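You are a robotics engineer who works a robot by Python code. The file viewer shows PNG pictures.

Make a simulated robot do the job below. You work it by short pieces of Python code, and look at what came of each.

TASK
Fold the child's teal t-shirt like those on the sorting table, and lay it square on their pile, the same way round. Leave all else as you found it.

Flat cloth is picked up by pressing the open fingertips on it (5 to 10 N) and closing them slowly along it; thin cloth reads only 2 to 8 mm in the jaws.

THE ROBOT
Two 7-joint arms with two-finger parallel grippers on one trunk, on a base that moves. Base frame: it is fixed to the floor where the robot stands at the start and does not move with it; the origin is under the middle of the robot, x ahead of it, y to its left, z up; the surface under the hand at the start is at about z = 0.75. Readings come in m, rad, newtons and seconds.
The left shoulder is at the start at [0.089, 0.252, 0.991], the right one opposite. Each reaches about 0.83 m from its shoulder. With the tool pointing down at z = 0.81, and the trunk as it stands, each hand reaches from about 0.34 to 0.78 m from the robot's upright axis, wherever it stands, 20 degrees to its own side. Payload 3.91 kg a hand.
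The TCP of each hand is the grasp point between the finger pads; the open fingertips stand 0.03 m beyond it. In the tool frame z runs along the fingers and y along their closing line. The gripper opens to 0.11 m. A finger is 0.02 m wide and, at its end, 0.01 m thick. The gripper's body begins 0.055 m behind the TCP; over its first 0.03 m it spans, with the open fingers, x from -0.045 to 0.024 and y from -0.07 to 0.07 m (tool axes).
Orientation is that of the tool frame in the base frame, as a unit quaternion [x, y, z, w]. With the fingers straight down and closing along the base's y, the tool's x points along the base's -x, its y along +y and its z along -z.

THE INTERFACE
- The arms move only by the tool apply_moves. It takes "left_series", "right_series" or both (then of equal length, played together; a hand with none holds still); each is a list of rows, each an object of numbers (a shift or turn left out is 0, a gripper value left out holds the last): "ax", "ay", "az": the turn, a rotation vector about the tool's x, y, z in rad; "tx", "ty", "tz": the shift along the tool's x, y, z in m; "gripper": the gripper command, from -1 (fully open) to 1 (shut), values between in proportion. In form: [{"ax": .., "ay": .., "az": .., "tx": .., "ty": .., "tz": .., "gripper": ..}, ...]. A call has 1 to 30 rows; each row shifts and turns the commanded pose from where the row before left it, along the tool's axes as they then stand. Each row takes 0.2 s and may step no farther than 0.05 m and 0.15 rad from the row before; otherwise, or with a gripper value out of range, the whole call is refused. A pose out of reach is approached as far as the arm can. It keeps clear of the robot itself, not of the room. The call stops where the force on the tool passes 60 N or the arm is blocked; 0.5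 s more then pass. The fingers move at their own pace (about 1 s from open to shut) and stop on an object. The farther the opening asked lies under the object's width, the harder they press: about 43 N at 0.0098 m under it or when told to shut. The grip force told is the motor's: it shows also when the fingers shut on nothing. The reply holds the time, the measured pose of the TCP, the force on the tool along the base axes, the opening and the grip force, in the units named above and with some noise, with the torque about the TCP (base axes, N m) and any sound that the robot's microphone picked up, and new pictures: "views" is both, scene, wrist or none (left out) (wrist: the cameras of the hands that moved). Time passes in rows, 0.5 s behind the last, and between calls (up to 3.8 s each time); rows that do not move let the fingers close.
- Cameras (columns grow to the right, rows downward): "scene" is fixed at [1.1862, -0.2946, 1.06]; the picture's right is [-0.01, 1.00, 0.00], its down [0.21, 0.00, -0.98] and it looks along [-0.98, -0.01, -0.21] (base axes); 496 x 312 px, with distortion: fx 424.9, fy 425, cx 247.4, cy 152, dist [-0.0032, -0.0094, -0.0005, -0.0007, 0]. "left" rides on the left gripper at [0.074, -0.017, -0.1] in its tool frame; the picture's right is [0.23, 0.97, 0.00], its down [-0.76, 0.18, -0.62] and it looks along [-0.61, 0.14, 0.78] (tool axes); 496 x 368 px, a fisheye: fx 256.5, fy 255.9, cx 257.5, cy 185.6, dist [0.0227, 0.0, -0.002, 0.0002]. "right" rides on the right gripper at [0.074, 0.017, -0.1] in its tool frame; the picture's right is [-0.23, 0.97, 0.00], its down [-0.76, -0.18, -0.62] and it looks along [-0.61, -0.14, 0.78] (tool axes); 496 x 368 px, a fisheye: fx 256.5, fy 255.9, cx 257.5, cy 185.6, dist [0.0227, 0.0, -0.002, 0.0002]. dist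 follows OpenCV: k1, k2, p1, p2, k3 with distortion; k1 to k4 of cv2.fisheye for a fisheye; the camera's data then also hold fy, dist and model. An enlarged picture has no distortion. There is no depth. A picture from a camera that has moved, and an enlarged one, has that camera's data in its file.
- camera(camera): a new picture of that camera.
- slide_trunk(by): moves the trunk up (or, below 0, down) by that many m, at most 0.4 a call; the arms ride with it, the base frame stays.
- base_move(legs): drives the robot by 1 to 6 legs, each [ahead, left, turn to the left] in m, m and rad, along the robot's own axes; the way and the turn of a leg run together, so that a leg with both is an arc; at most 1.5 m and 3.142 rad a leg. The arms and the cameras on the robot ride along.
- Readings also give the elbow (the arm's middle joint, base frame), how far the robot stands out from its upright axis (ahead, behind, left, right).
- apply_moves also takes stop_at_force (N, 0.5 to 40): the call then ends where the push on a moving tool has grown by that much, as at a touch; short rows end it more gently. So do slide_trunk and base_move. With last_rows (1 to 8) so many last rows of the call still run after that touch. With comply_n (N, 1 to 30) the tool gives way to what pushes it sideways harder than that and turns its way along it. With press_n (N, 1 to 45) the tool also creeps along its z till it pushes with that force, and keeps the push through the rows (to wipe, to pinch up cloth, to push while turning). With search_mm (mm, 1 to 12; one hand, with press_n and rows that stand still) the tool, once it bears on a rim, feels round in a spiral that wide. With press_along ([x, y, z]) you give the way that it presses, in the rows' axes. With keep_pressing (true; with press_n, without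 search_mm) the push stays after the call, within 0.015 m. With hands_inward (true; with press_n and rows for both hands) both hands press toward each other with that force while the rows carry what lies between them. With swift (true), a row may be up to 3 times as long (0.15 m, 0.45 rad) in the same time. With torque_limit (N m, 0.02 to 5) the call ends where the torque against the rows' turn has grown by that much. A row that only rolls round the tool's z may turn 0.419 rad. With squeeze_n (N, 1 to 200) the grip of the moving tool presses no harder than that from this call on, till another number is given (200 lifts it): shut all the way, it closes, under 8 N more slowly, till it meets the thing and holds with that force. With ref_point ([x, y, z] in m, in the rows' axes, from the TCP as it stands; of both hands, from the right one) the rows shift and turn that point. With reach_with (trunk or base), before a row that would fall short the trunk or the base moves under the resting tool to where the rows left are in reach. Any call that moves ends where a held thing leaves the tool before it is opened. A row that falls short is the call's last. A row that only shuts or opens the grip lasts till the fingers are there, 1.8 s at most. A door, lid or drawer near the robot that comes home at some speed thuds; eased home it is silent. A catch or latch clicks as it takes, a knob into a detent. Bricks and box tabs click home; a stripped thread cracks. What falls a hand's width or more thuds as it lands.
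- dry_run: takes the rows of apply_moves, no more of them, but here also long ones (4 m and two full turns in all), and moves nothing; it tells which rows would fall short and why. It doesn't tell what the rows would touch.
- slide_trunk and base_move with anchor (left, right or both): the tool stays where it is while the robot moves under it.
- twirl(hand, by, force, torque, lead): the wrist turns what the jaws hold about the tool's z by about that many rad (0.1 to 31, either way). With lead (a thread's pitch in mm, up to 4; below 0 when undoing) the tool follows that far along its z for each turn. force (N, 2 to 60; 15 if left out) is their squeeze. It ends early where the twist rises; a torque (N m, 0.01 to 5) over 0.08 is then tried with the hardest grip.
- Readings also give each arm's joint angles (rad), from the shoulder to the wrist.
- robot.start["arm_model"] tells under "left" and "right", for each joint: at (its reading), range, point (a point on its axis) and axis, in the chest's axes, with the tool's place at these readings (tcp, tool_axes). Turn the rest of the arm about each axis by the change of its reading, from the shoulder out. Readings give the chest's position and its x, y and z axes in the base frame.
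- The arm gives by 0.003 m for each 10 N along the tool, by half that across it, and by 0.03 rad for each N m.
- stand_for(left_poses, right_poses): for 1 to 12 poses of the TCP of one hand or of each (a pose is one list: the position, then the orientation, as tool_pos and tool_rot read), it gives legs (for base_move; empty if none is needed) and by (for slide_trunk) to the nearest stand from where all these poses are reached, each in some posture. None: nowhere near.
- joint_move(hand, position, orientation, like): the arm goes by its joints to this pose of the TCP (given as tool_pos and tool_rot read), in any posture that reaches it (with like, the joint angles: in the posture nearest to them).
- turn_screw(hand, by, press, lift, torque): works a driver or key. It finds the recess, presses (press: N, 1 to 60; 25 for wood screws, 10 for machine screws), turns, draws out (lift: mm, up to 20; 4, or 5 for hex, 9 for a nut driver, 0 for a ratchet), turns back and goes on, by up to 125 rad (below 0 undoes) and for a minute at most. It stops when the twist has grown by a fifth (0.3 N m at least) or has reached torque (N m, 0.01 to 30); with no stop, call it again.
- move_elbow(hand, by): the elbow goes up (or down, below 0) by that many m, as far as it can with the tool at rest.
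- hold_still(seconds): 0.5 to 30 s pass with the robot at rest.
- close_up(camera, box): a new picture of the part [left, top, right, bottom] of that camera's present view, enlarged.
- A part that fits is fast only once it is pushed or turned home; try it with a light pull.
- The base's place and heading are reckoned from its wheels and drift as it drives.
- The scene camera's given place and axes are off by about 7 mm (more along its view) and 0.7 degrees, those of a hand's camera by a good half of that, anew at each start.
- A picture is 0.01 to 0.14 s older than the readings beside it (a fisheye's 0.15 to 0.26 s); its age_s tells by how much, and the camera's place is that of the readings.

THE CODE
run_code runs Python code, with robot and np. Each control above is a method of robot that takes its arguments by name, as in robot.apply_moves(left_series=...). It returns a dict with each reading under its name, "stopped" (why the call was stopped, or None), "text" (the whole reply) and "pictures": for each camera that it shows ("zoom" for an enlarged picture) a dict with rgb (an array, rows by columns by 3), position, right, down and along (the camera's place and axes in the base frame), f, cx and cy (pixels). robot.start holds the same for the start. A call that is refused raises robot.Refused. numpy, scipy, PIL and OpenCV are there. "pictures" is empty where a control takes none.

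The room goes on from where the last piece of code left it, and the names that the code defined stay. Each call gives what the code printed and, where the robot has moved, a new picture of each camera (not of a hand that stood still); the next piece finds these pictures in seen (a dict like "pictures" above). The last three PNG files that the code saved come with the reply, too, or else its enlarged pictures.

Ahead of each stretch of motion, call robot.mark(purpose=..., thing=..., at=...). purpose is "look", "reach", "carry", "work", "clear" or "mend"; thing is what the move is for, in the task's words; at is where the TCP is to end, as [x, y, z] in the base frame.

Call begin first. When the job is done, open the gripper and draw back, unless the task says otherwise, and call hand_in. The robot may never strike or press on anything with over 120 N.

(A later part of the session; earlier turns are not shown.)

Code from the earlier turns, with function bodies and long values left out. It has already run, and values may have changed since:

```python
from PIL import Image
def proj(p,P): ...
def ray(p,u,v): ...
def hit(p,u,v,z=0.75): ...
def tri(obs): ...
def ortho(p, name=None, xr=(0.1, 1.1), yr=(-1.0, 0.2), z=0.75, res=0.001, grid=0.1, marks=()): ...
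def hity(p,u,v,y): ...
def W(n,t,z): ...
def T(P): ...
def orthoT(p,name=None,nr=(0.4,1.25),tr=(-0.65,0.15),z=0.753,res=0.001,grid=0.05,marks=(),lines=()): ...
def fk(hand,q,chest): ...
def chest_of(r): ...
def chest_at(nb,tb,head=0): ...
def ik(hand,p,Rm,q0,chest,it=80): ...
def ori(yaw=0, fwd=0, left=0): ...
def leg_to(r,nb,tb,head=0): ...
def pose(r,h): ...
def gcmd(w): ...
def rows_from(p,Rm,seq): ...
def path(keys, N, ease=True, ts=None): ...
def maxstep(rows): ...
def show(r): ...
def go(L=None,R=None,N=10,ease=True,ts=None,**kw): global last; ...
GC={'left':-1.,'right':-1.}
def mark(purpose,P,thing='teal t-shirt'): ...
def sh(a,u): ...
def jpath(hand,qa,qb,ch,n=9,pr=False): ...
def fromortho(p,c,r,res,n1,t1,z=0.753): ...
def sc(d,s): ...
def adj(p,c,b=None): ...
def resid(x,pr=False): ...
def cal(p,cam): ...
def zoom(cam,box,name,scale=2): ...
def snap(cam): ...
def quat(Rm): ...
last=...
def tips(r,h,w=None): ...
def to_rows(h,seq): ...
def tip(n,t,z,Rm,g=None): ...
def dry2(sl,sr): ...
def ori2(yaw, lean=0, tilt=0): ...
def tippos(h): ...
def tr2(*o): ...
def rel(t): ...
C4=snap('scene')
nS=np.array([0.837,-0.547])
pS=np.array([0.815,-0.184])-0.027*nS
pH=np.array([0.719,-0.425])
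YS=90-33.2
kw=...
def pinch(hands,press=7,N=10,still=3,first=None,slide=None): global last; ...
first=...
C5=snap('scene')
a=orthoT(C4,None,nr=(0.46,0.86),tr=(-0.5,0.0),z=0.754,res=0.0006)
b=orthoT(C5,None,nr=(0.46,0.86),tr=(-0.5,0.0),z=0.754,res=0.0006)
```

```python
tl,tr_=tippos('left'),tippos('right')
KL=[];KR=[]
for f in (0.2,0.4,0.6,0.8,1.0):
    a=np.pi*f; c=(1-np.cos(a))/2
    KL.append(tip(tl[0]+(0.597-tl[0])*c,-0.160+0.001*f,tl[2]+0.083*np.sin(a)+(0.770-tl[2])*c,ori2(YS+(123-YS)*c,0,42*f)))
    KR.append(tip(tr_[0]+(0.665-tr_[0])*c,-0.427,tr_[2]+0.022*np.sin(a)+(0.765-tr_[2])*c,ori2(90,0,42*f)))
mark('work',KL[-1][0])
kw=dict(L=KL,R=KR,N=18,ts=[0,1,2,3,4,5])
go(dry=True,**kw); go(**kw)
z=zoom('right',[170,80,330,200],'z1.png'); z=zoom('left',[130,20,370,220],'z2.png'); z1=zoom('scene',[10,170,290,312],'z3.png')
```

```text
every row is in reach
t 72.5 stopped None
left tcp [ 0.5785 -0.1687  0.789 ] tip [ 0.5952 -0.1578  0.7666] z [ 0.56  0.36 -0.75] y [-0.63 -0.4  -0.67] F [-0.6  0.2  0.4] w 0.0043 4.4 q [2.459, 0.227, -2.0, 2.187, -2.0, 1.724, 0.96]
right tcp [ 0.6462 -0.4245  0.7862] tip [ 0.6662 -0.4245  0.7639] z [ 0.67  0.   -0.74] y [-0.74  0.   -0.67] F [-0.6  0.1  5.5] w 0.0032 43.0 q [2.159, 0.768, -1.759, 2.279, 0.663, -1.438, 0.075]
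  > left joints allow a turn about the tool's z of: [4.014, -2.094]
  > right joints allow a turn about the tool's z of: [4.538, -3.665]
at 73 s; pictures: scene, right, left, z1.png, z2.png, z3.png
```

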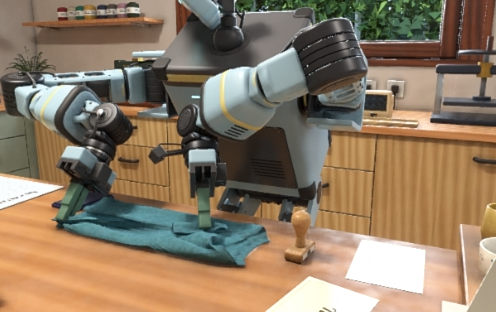

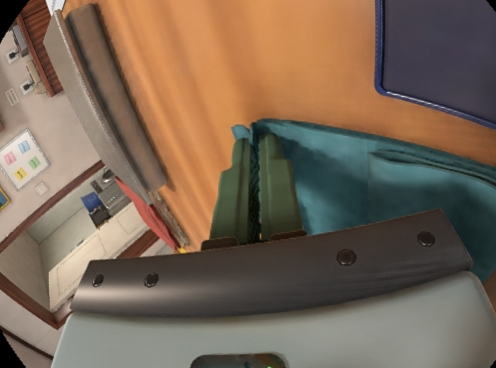

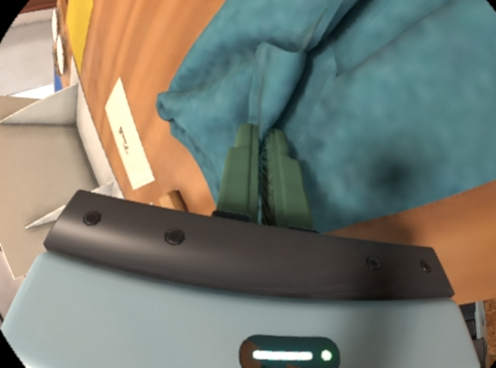

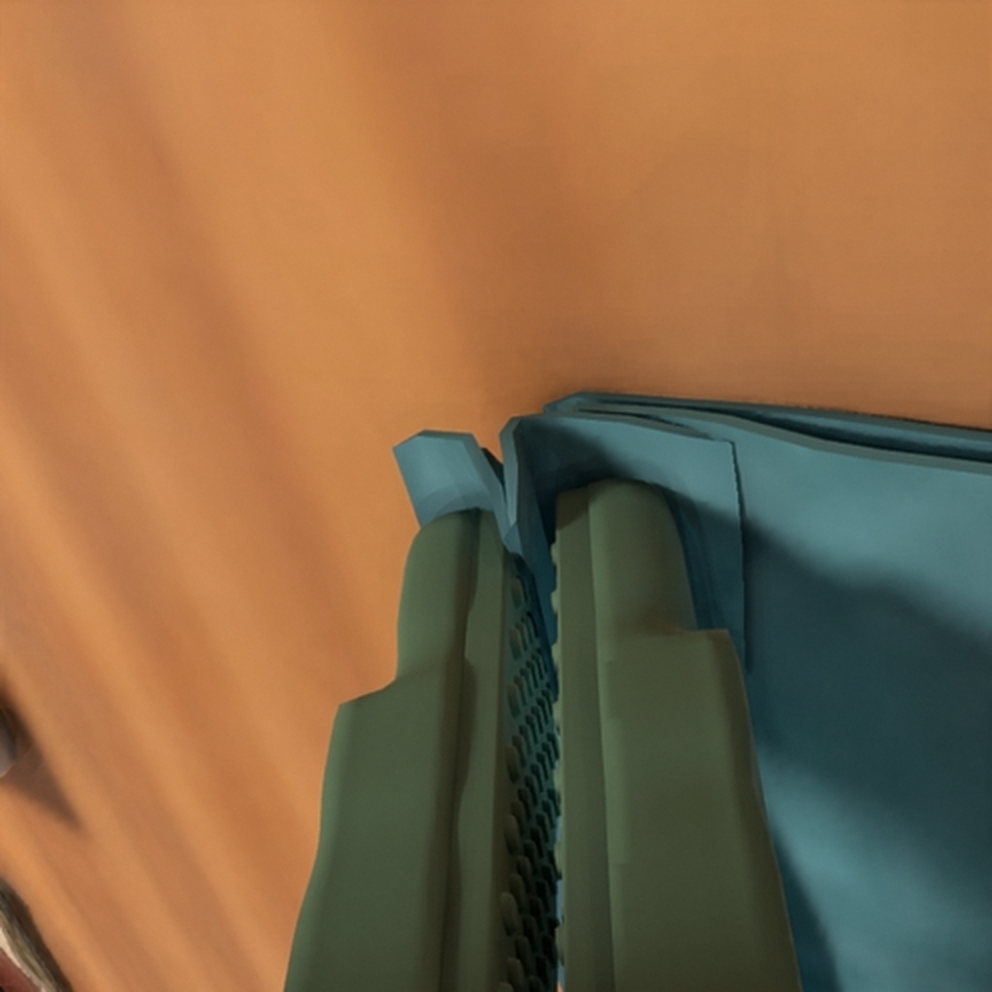

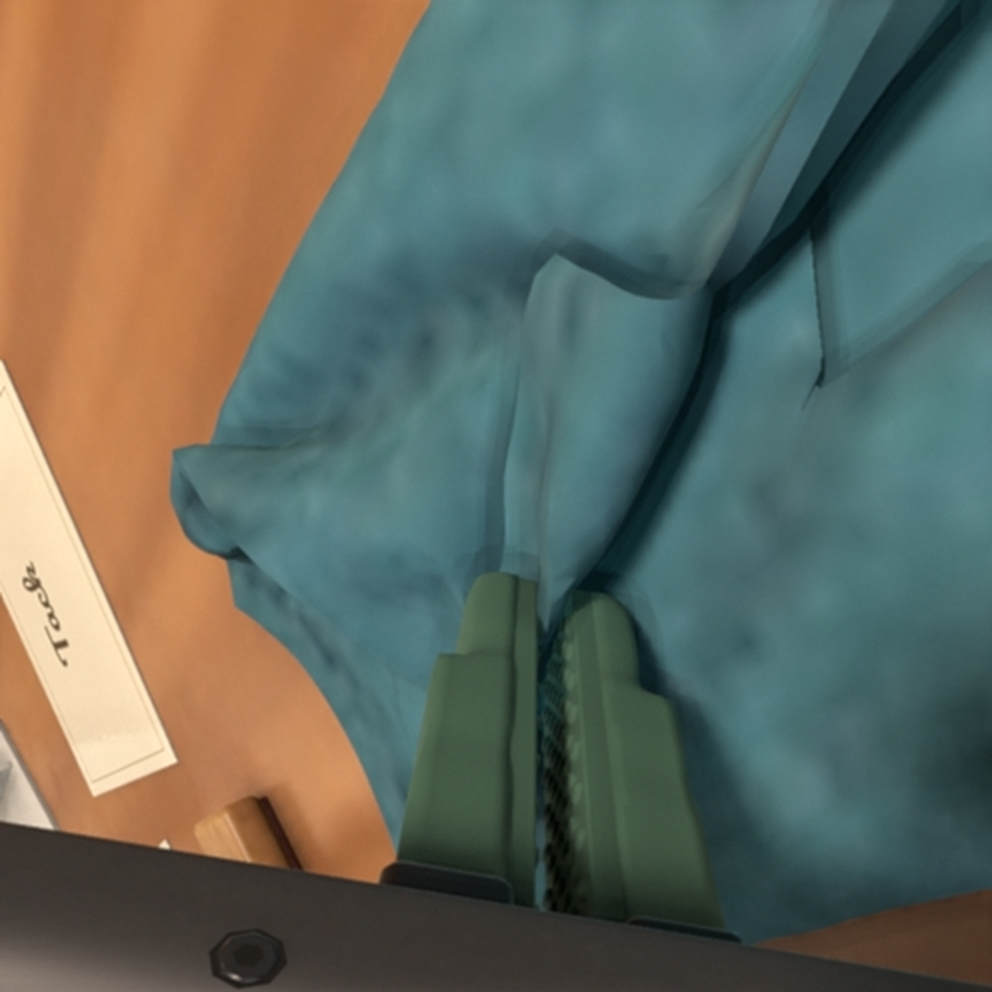

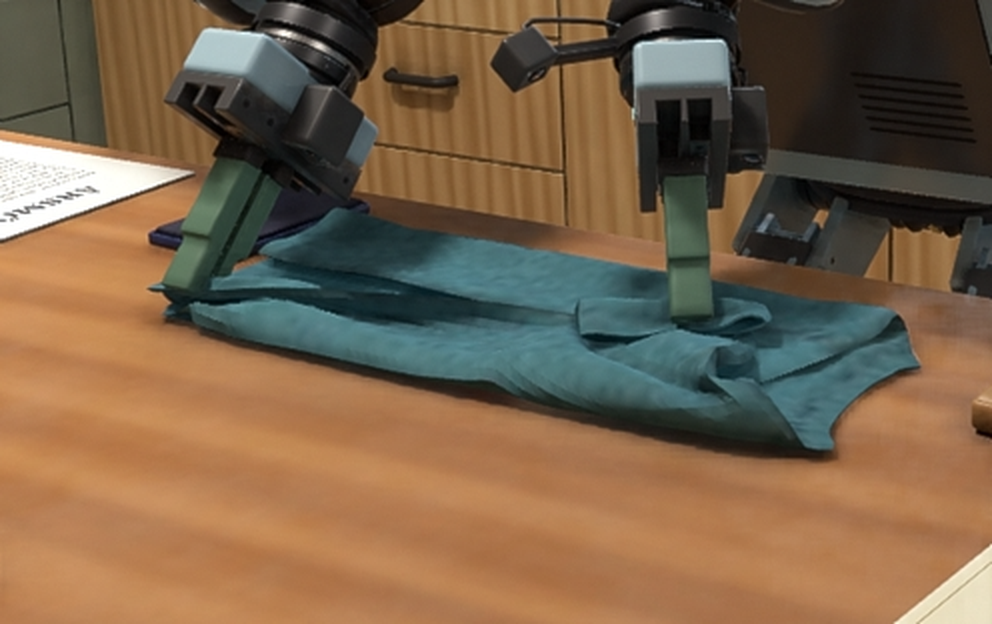

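```python
orthoT(snap('left'),'a.png',nr=(0.46,0.8),tr=(-0.5,0.0),z=0.757,res=0.0005)
orthoT(snap('right'),'b.png',nr=(0.46,0.8),tr=(-0.5,0.0),z=0.755,res=0.0005)
orthoT(z1,'c.png',nr=(0.46,0.8),tr=(-0.5,0.0),z=0.752,res=0.0005)
```

```text
at 73 s; pictures: a.png, b.png, c.png
```

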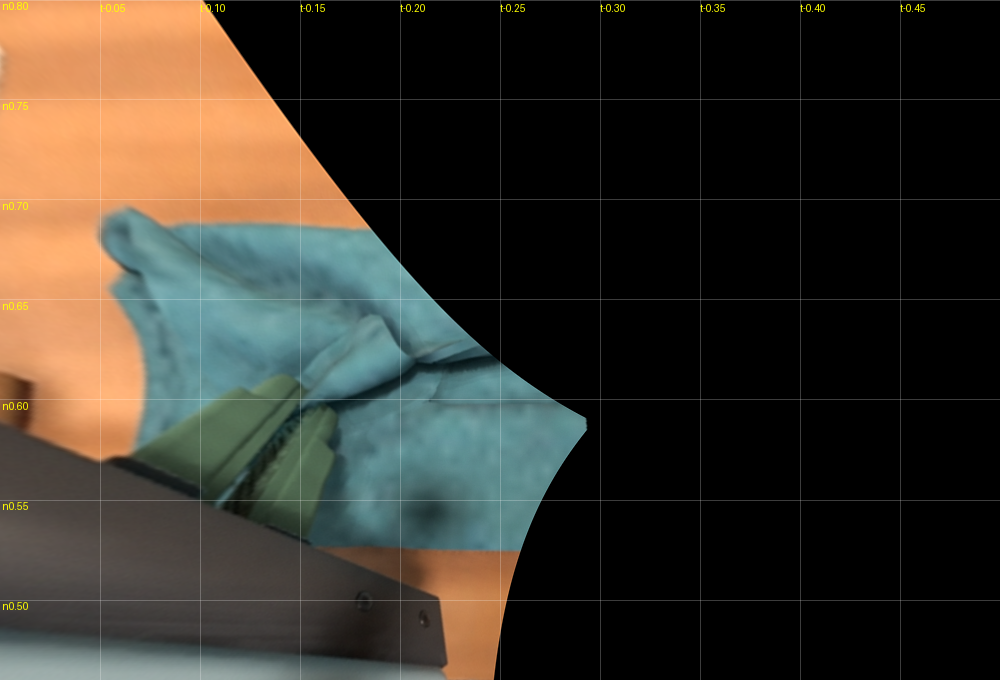

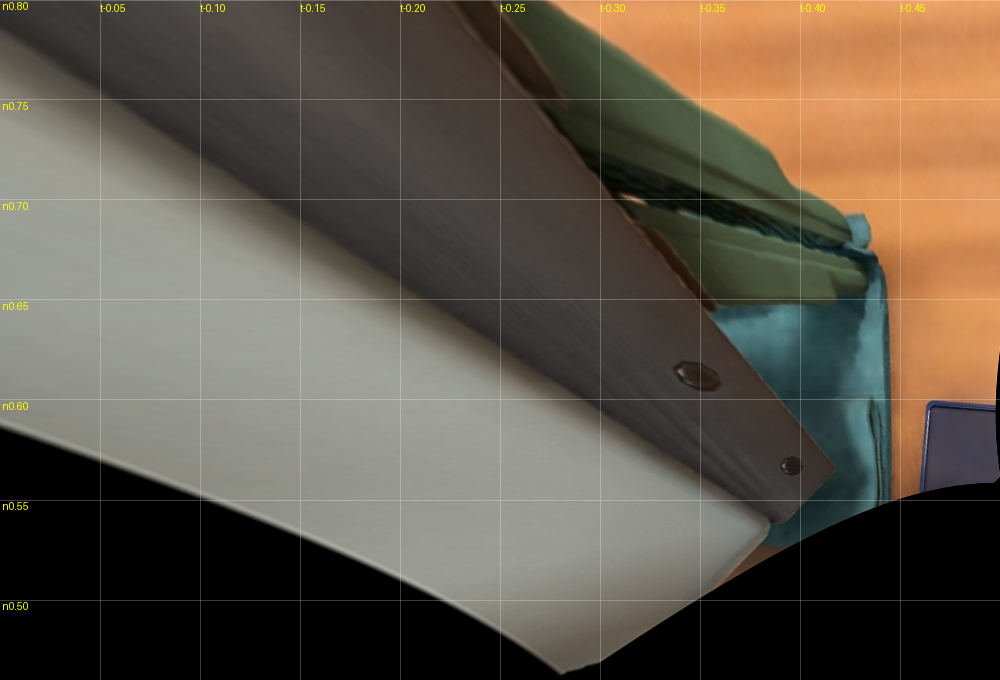

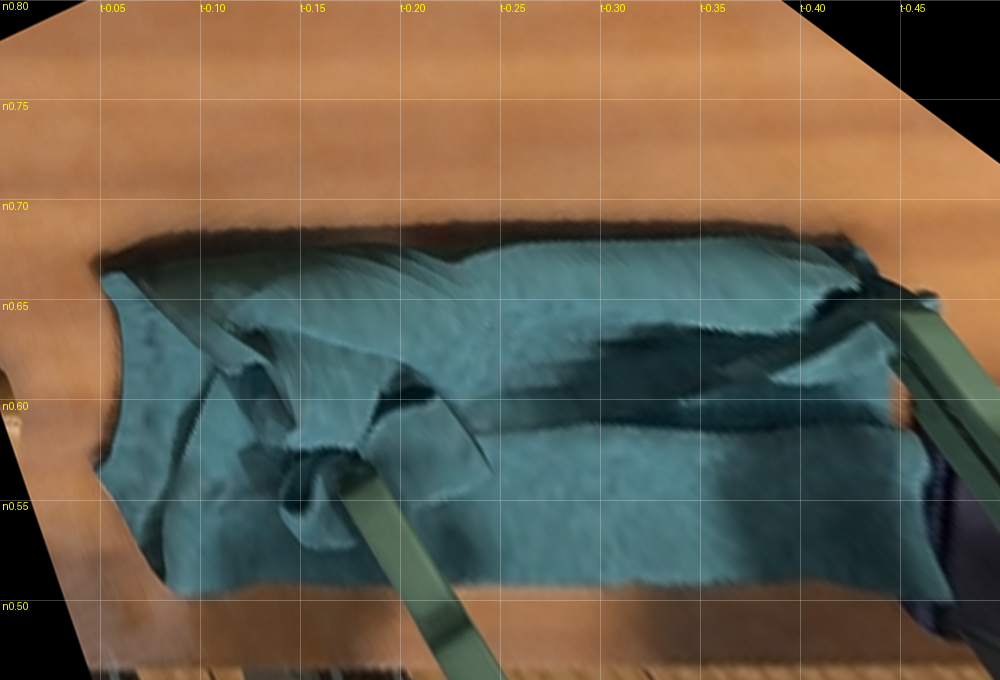

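```python
tl,tr_=tippos('left'),tippos('right'); dS=np.array([-0.837,-0.547])
def kl(s,z,a,w): return tip(tl[0]+dS[0]*s,tl[1]+dS[1]*s,z,ori2(123,0,a),gcmd(w))
def kr(s,z,a,w): return tip(tr_[0]-s,tr_[1],z,ori2(90,0,a),gcmd(w))
KL=[kl(0.003,0.770,42,0.013),kl(0.02,0.769,35,0.014),kl(0.04,0.770,27,0.014),kl(0.055,0.778,22,0.016),kl(0.06,0.82,15,0.03)]
KR=[kr(0.003,0.768,42,0.012),kr(0.018,0.766,35,0.013),kr(0.036,0.765,27,0.013),kr(0.05,0.773,22,0.016),kr(0.055,0.82,15,0.03)]
mark('clear',KL[-1][0])
kw=dict(L=KL,R=KR,N=13,ts=[0,2,4.5,7,9.5,13],ease=False)
go(dry=True,**kw); go(**kw)
z=zoom('right',[170,30,430,230],'z1.png'); z=zoom('left',[130,0,400,220],'z2.png'); z1=zoom('scene',[10,170,290,312],'z3.png')
```

```text
every row is in reach
t 75.6 stopped None
left tcp [ 0.5399 -0.1963  0.8508] tip [ 0.5462 -0.192   0.8218] z [ 0.21  0.14 -0.97] y [-0.81 -0.53 -0.26] F [-0.6 -0.4 -0.2] w 0.0304 0.0 q [2.482, 0.38, -1.689, 2.152, -1.548, 1.6, 0.747]
right tcp [ 0.6042 -0.4265  0.8471] tip [ 0.6117 -0.4264  0.8181] z [ 0.25  0.   -0.97] y [-0.97  0.   -0.25] F [-0.1 -0.3 -0.3] w 0.0299 0.1 q [2.335, 0.757, -1.59, 2.169, 1.436, -1.539, -0.143]
  > left joints allow a turn about the tool's z of: [3.665, -2.269]
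  > right joints allow a turn about the tool's z of: [3.142, -2.793]
at 76 s; pictures: scene, right, left, z1.png, z2.png, z3.png
```

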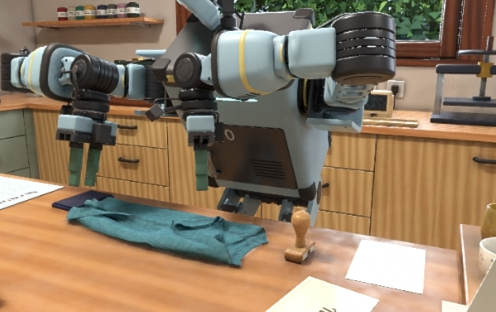

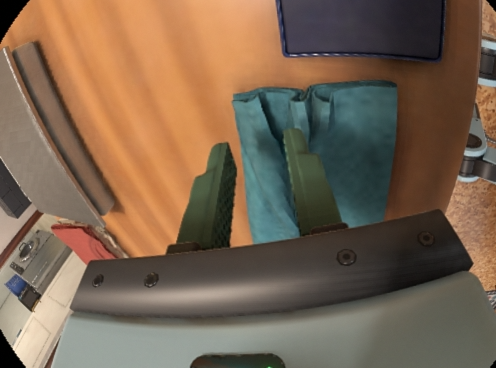

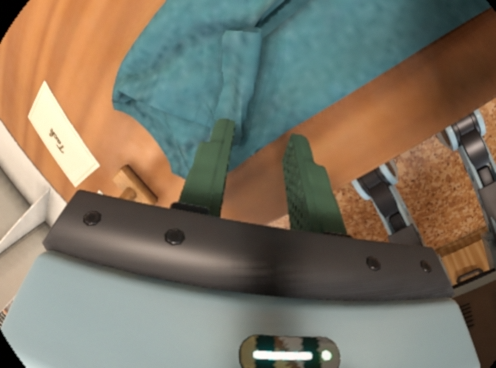

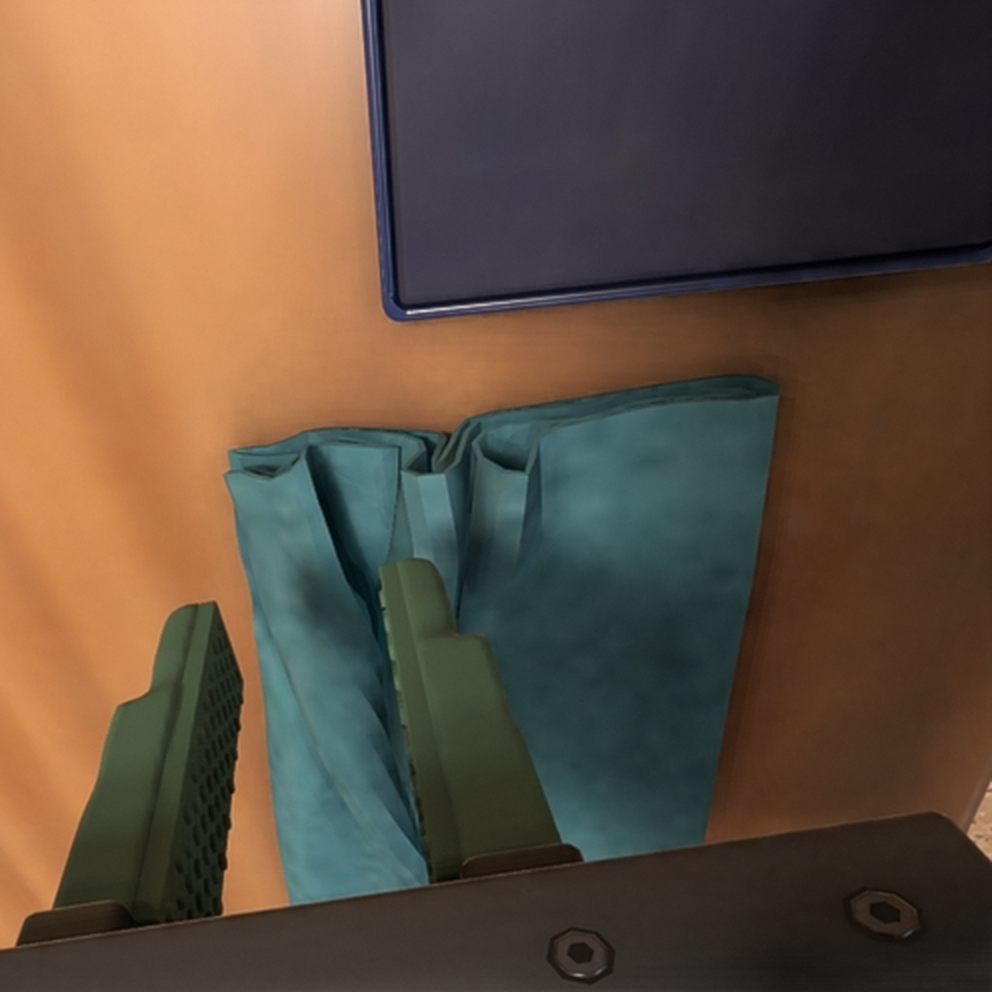

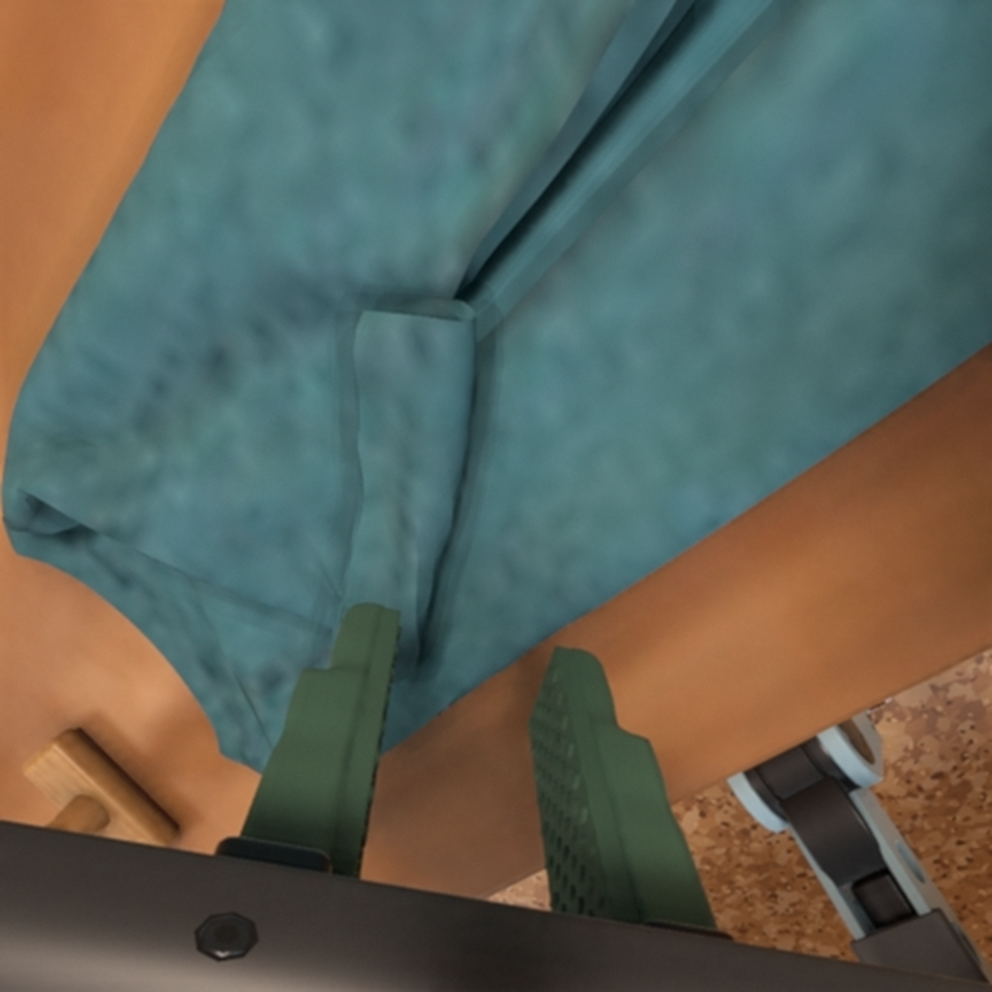

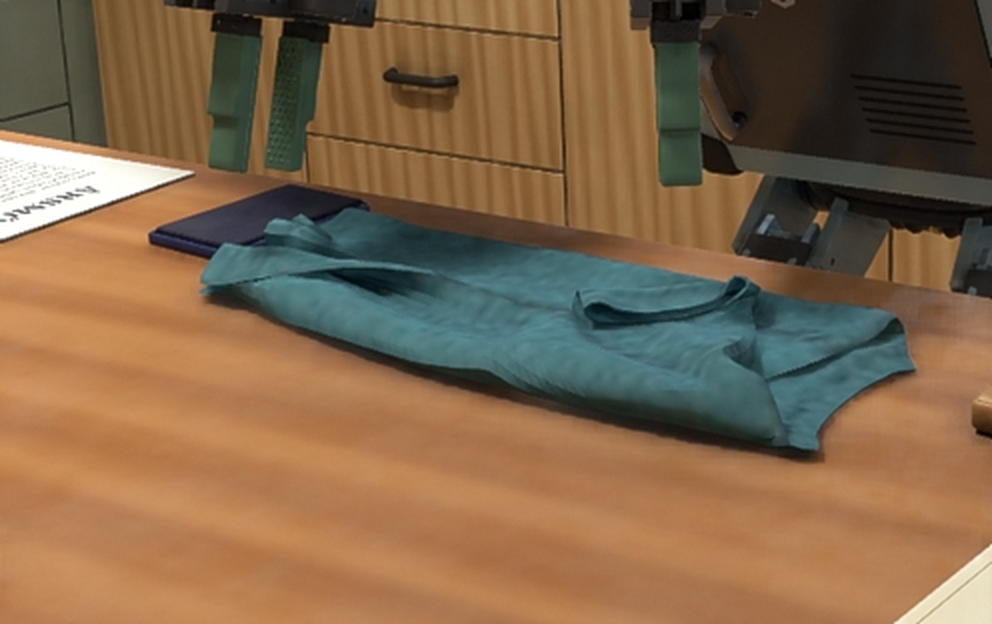

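```python
L6=snap('left');R6=snap('right')
orthoT(L6,'a.png',nr=(0.46,0.75),tr=(-0.5,0.0),z=0.758,res=0.0005)
zh=zoom('right',[225,65,405,190],'z2.png')
orthoT(R6,'b.png',nr=(0.46,0.75),tr=(-0.5,-0.2),z=0.757,res=0.0003)
zh2=zoom('right',[228,70,340,130],'z1.png')
```

```text
at 76 s; pictures: z2.png, b.png, z1.png
```

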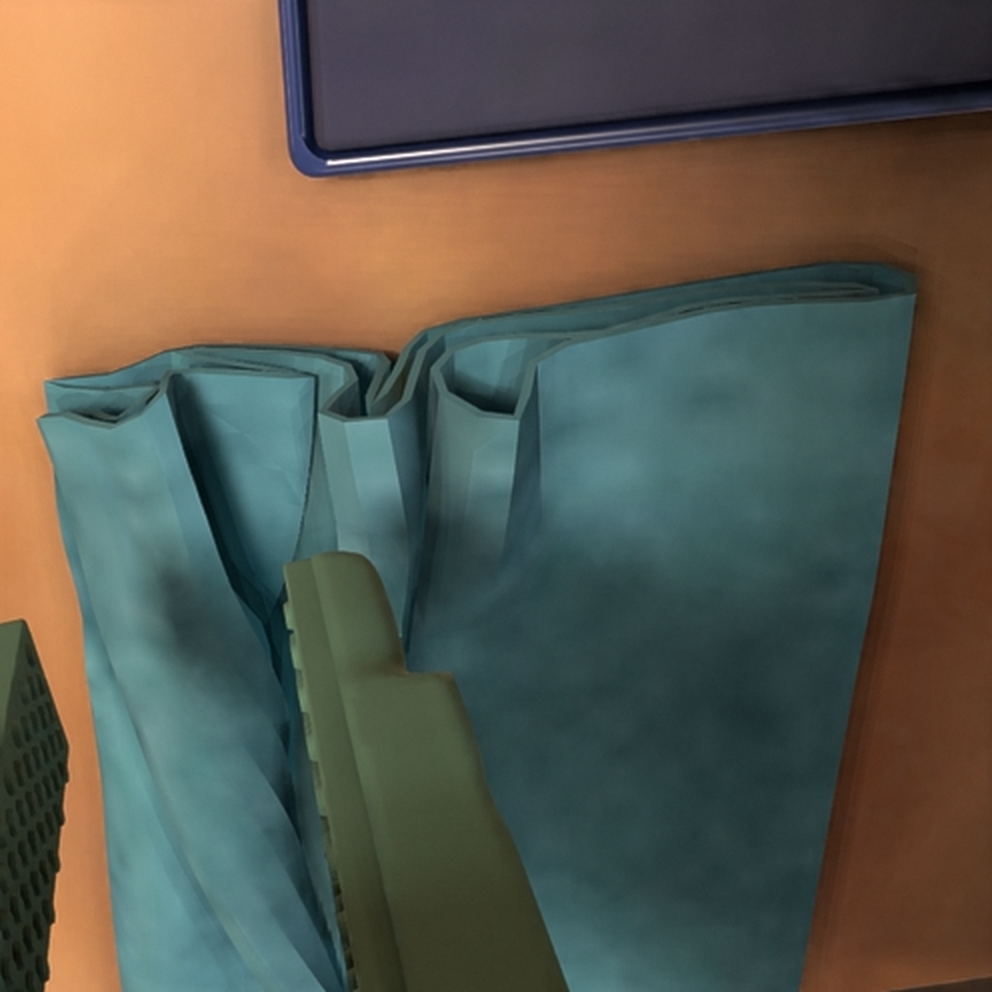

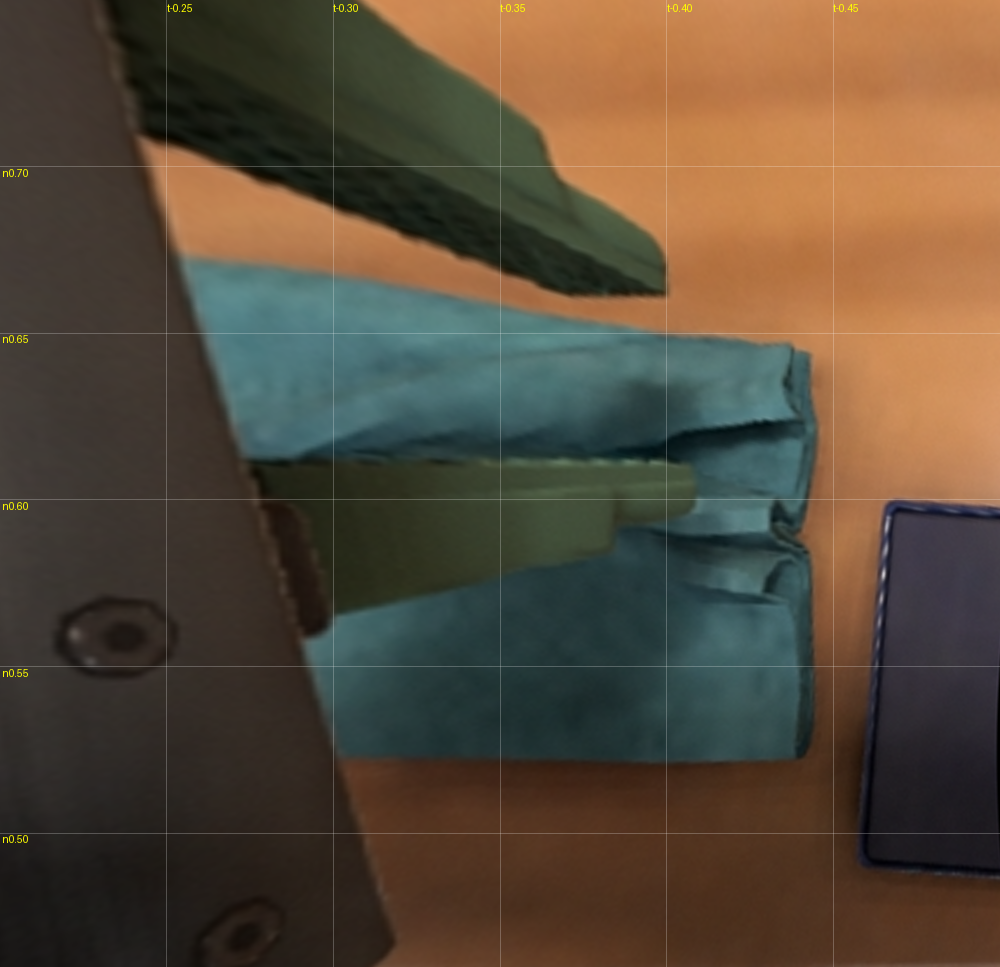

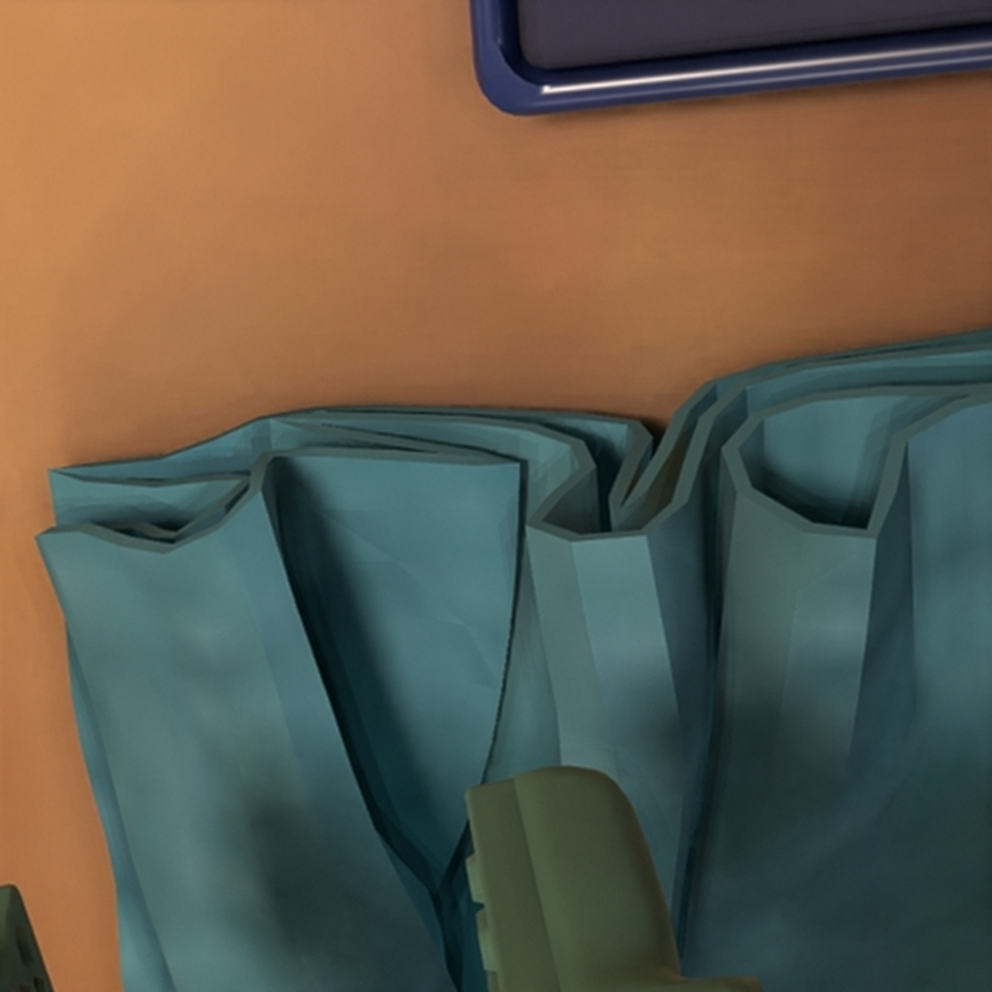

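```python
zl=zoom('left',[105,0,300,190],'z2.png')
orthoT(zl,'a.png',nr=(0.48,0.72),tr=(-0.3,-0.02),z=0.76,res=0.0003)
zc=zoom('scene',[150,200,280,275],'z1.png')
```

```text
at 76 s; pictures: z2.png, a.png, z1.png
```

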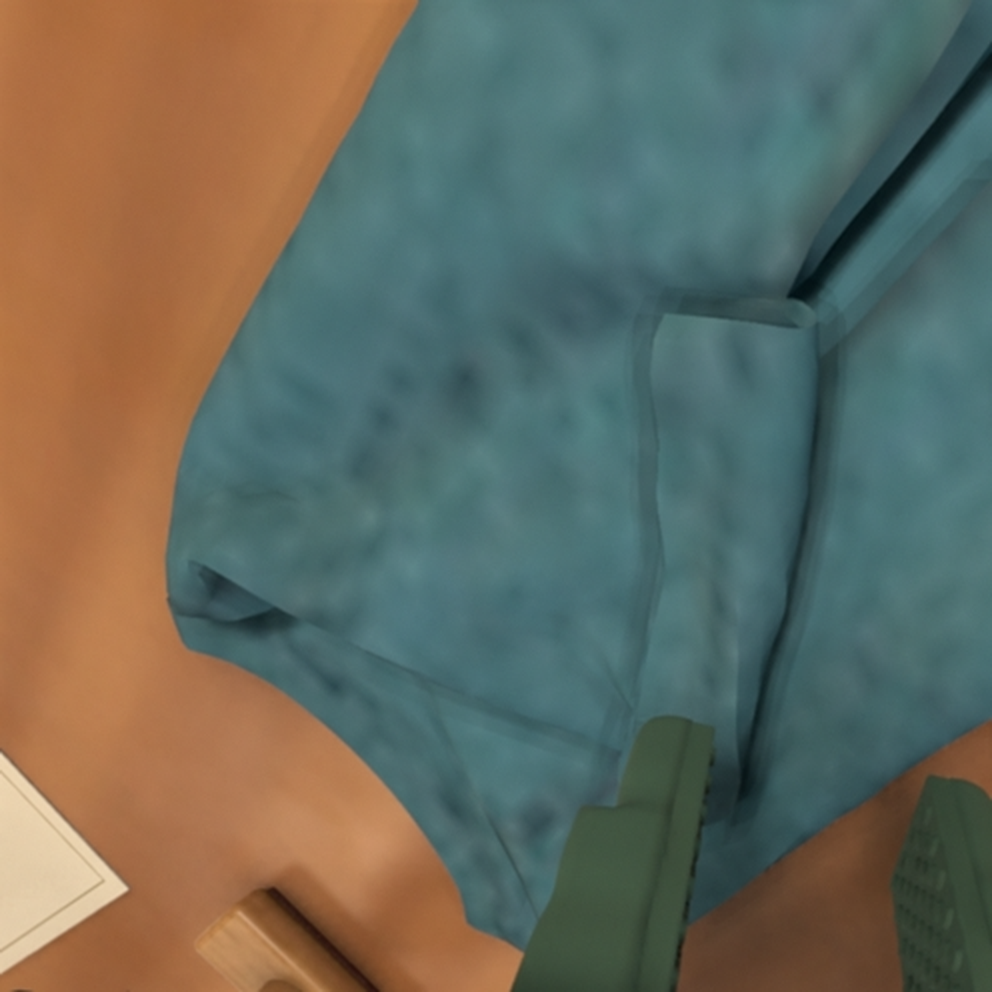

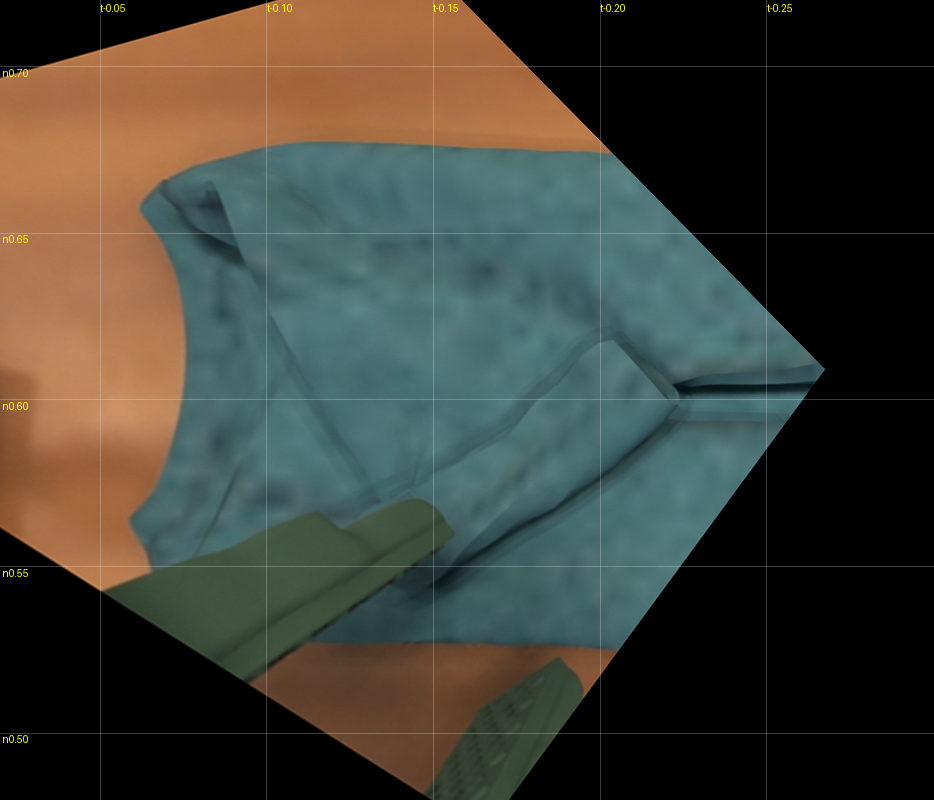

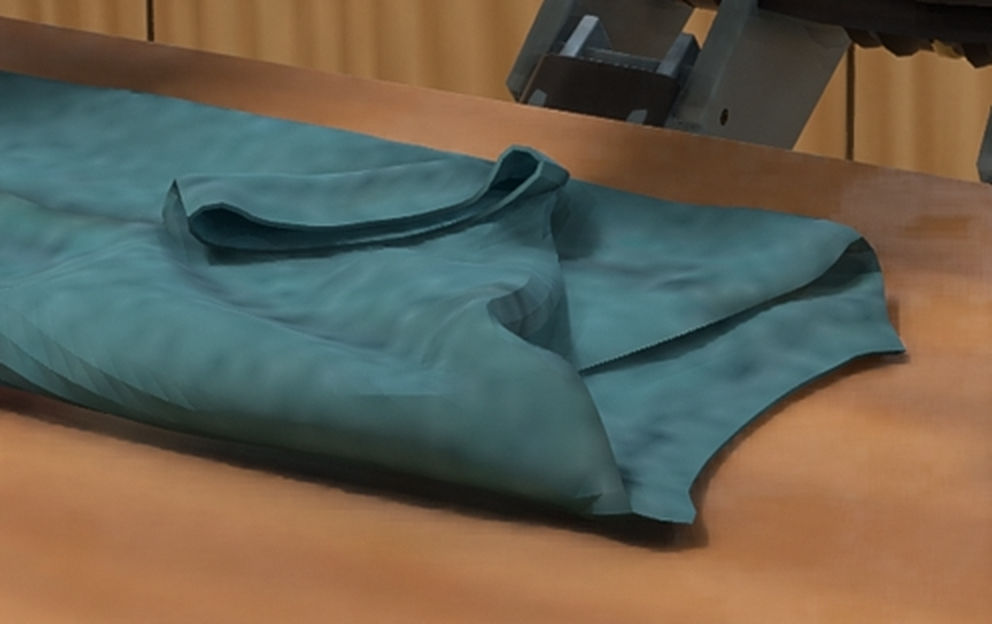

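```python
c0=np.array([0.608,-0.155])
mark('mend',W(*c0,0.786))
go(L=[tip(c0[0]-0.004,c0[1]-0.003,0.80,ori2(123,0,0),gcmd(0.003)),tip(*c0,0.760,ori2(123,0,-2),gcmd(0.002))],N=7,ts=[0,0.55,1])
last=robot.apply_moves(left_series=[dict(tz=0.002),dict(tz=0.001),{},{}],press_n=4); show(last)
z=zoom('left',[150,40,370,230],'z2.png'); z1=zoom('scene',[150,200,280,275],'z1.png')
```

```text
t 77.4 stopped None
left tcp [ 0.6078 -0.1535  0.7895] tip [ 0.6069 -0.1539  0.7595] z [-0.03 -0.01 -1.  ] y [-0.84 -0.55  0.03] F [0.2 0.7 0.6] w 0.002 0.0 q [2.276, 0.559, -1.691, 1.887, -1.504, 1.468, 0.314]
right tcp [ 0.604  -0.4264  0.8471] tip [ 0.6117 -0.4265  0.8181] z [ 0.26 -0.   -0.97] y [-0.97  0.   -0.26] F [-0.3 -0.  -0.1] w 0.0299 0.1 q [2.335, 0.757, -1.59, 2.169, 1.435, -1.538, -0.143]
  > left joints allow a turn about the tool's z of: [3.316, -2.618]
t 78.4 stopped None
left tcp [ 0.6083 -0.1547  0.7858] tip [ 0.6075 -0.155   0.7558] z [-0.03 -0.01 -1.  ] y [-0.84 -0.55  0.03] F [-1.  -0.2  4.6] w 0.002 0.2 q [2.271, 0.559, -1.695, 1.887, -1.513, 1.464, 0.316]
right tcp [ 0.6038 -0.4264  0.8471] tip [ 0.6115 -0.4264  0.8181] z [ 0.26 -0.   -0.97] y [-0.97  0.   -0.26] F [-0.1  0.2  0.2] w 0.0299 0.1 q [2.335, 0.757, -1.59, 2.169, 1.435, -1.538, -0.143]
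  > left joints allow a turn about the tool's z of: [3.316, -2.618]
at 78 s; pictures: scene, left, z2.png, z1.png
```

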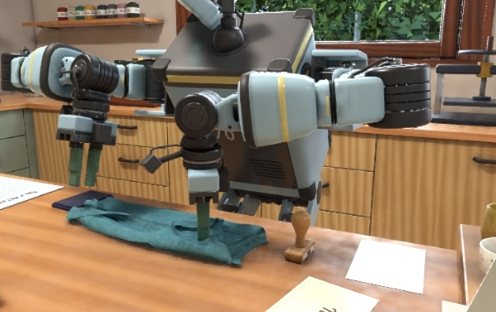

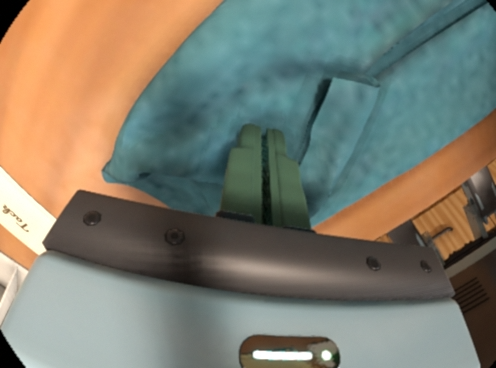

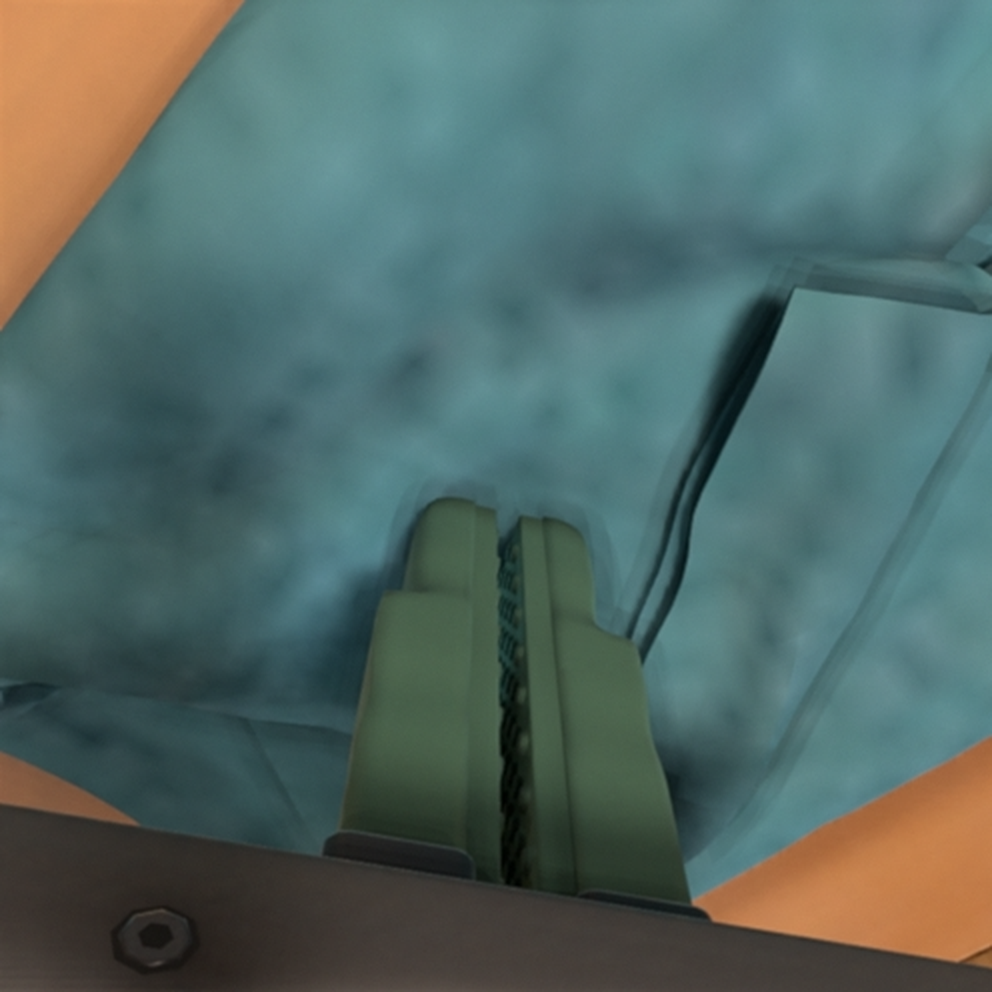

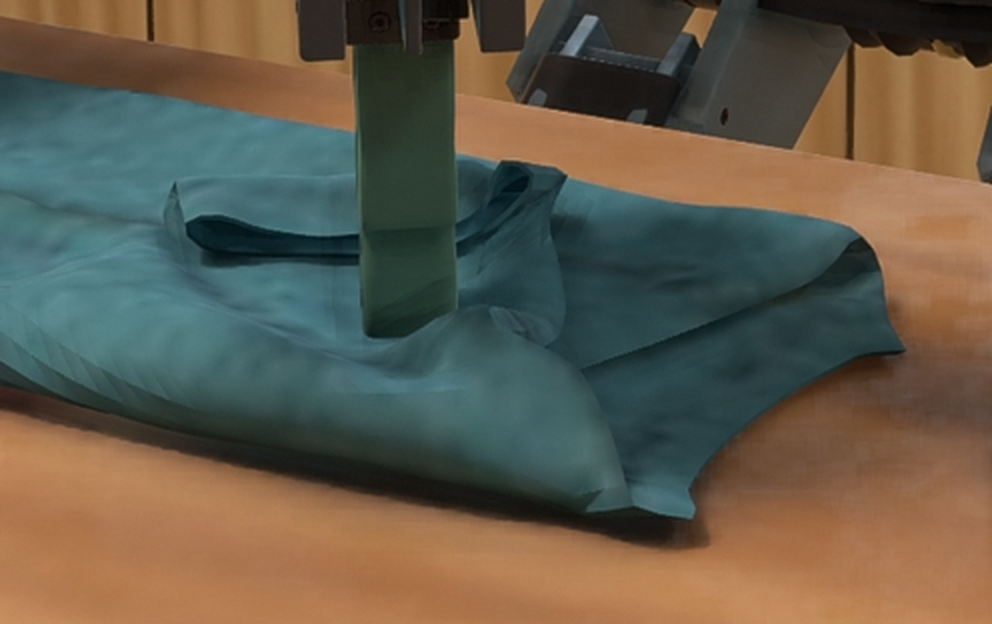

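```python
def spread(h,w1,sign,N=10,press=4,**kw):
    global last
    w0=(1-GC[h])*0.055
    rows=[dict(gripper=gcmd(w),ty=float(sign*(w1-w0)/2/N)) for w in np.linspace(w0,w1,N+1)[1:]]
    last=robot.apply_moves(**{h+'_series':rows},press_n=press,**kw); GC[h]=gcmd(w1); show(last)
spread('left',0.058,+1)
z=zoom('left',[150,20,420,230],'z2.png'); z1=zoom('scene',[150,200,280,275],'z1.png')
```

```text
t 80.8 stopped None
left tcp [ 0.5866 -0.1684  0.7875] tip [ 0.5859 -0.1688  0.7575] z [-0.02 -0.01 -1.  ] y [-0.84 -0.55  0.03] F [0.5 1.  4. ] w 0.0586 0.1 q [2.271, 0.541, -1.689, 1.96, -1.525, 1.461, 0.41]
right tcp [ 0.604  -0.4263  0.8471] tip [ 0.6116 -0.4264  0.8181] z [ 0.26 -0.   -0.97] y [-0.97  0.   -0.26] F [-0.1 -0.6  0.2] w 0.0299 0.1 q [2.335, 0.757, -1.59, 2.169, 1.435, -1.538, -0.143]
  > left joints allow a turn about the tool's z of: [3.316, -2.618]
at 81 s; pictures: scene, left, z2.png, z1.png
```

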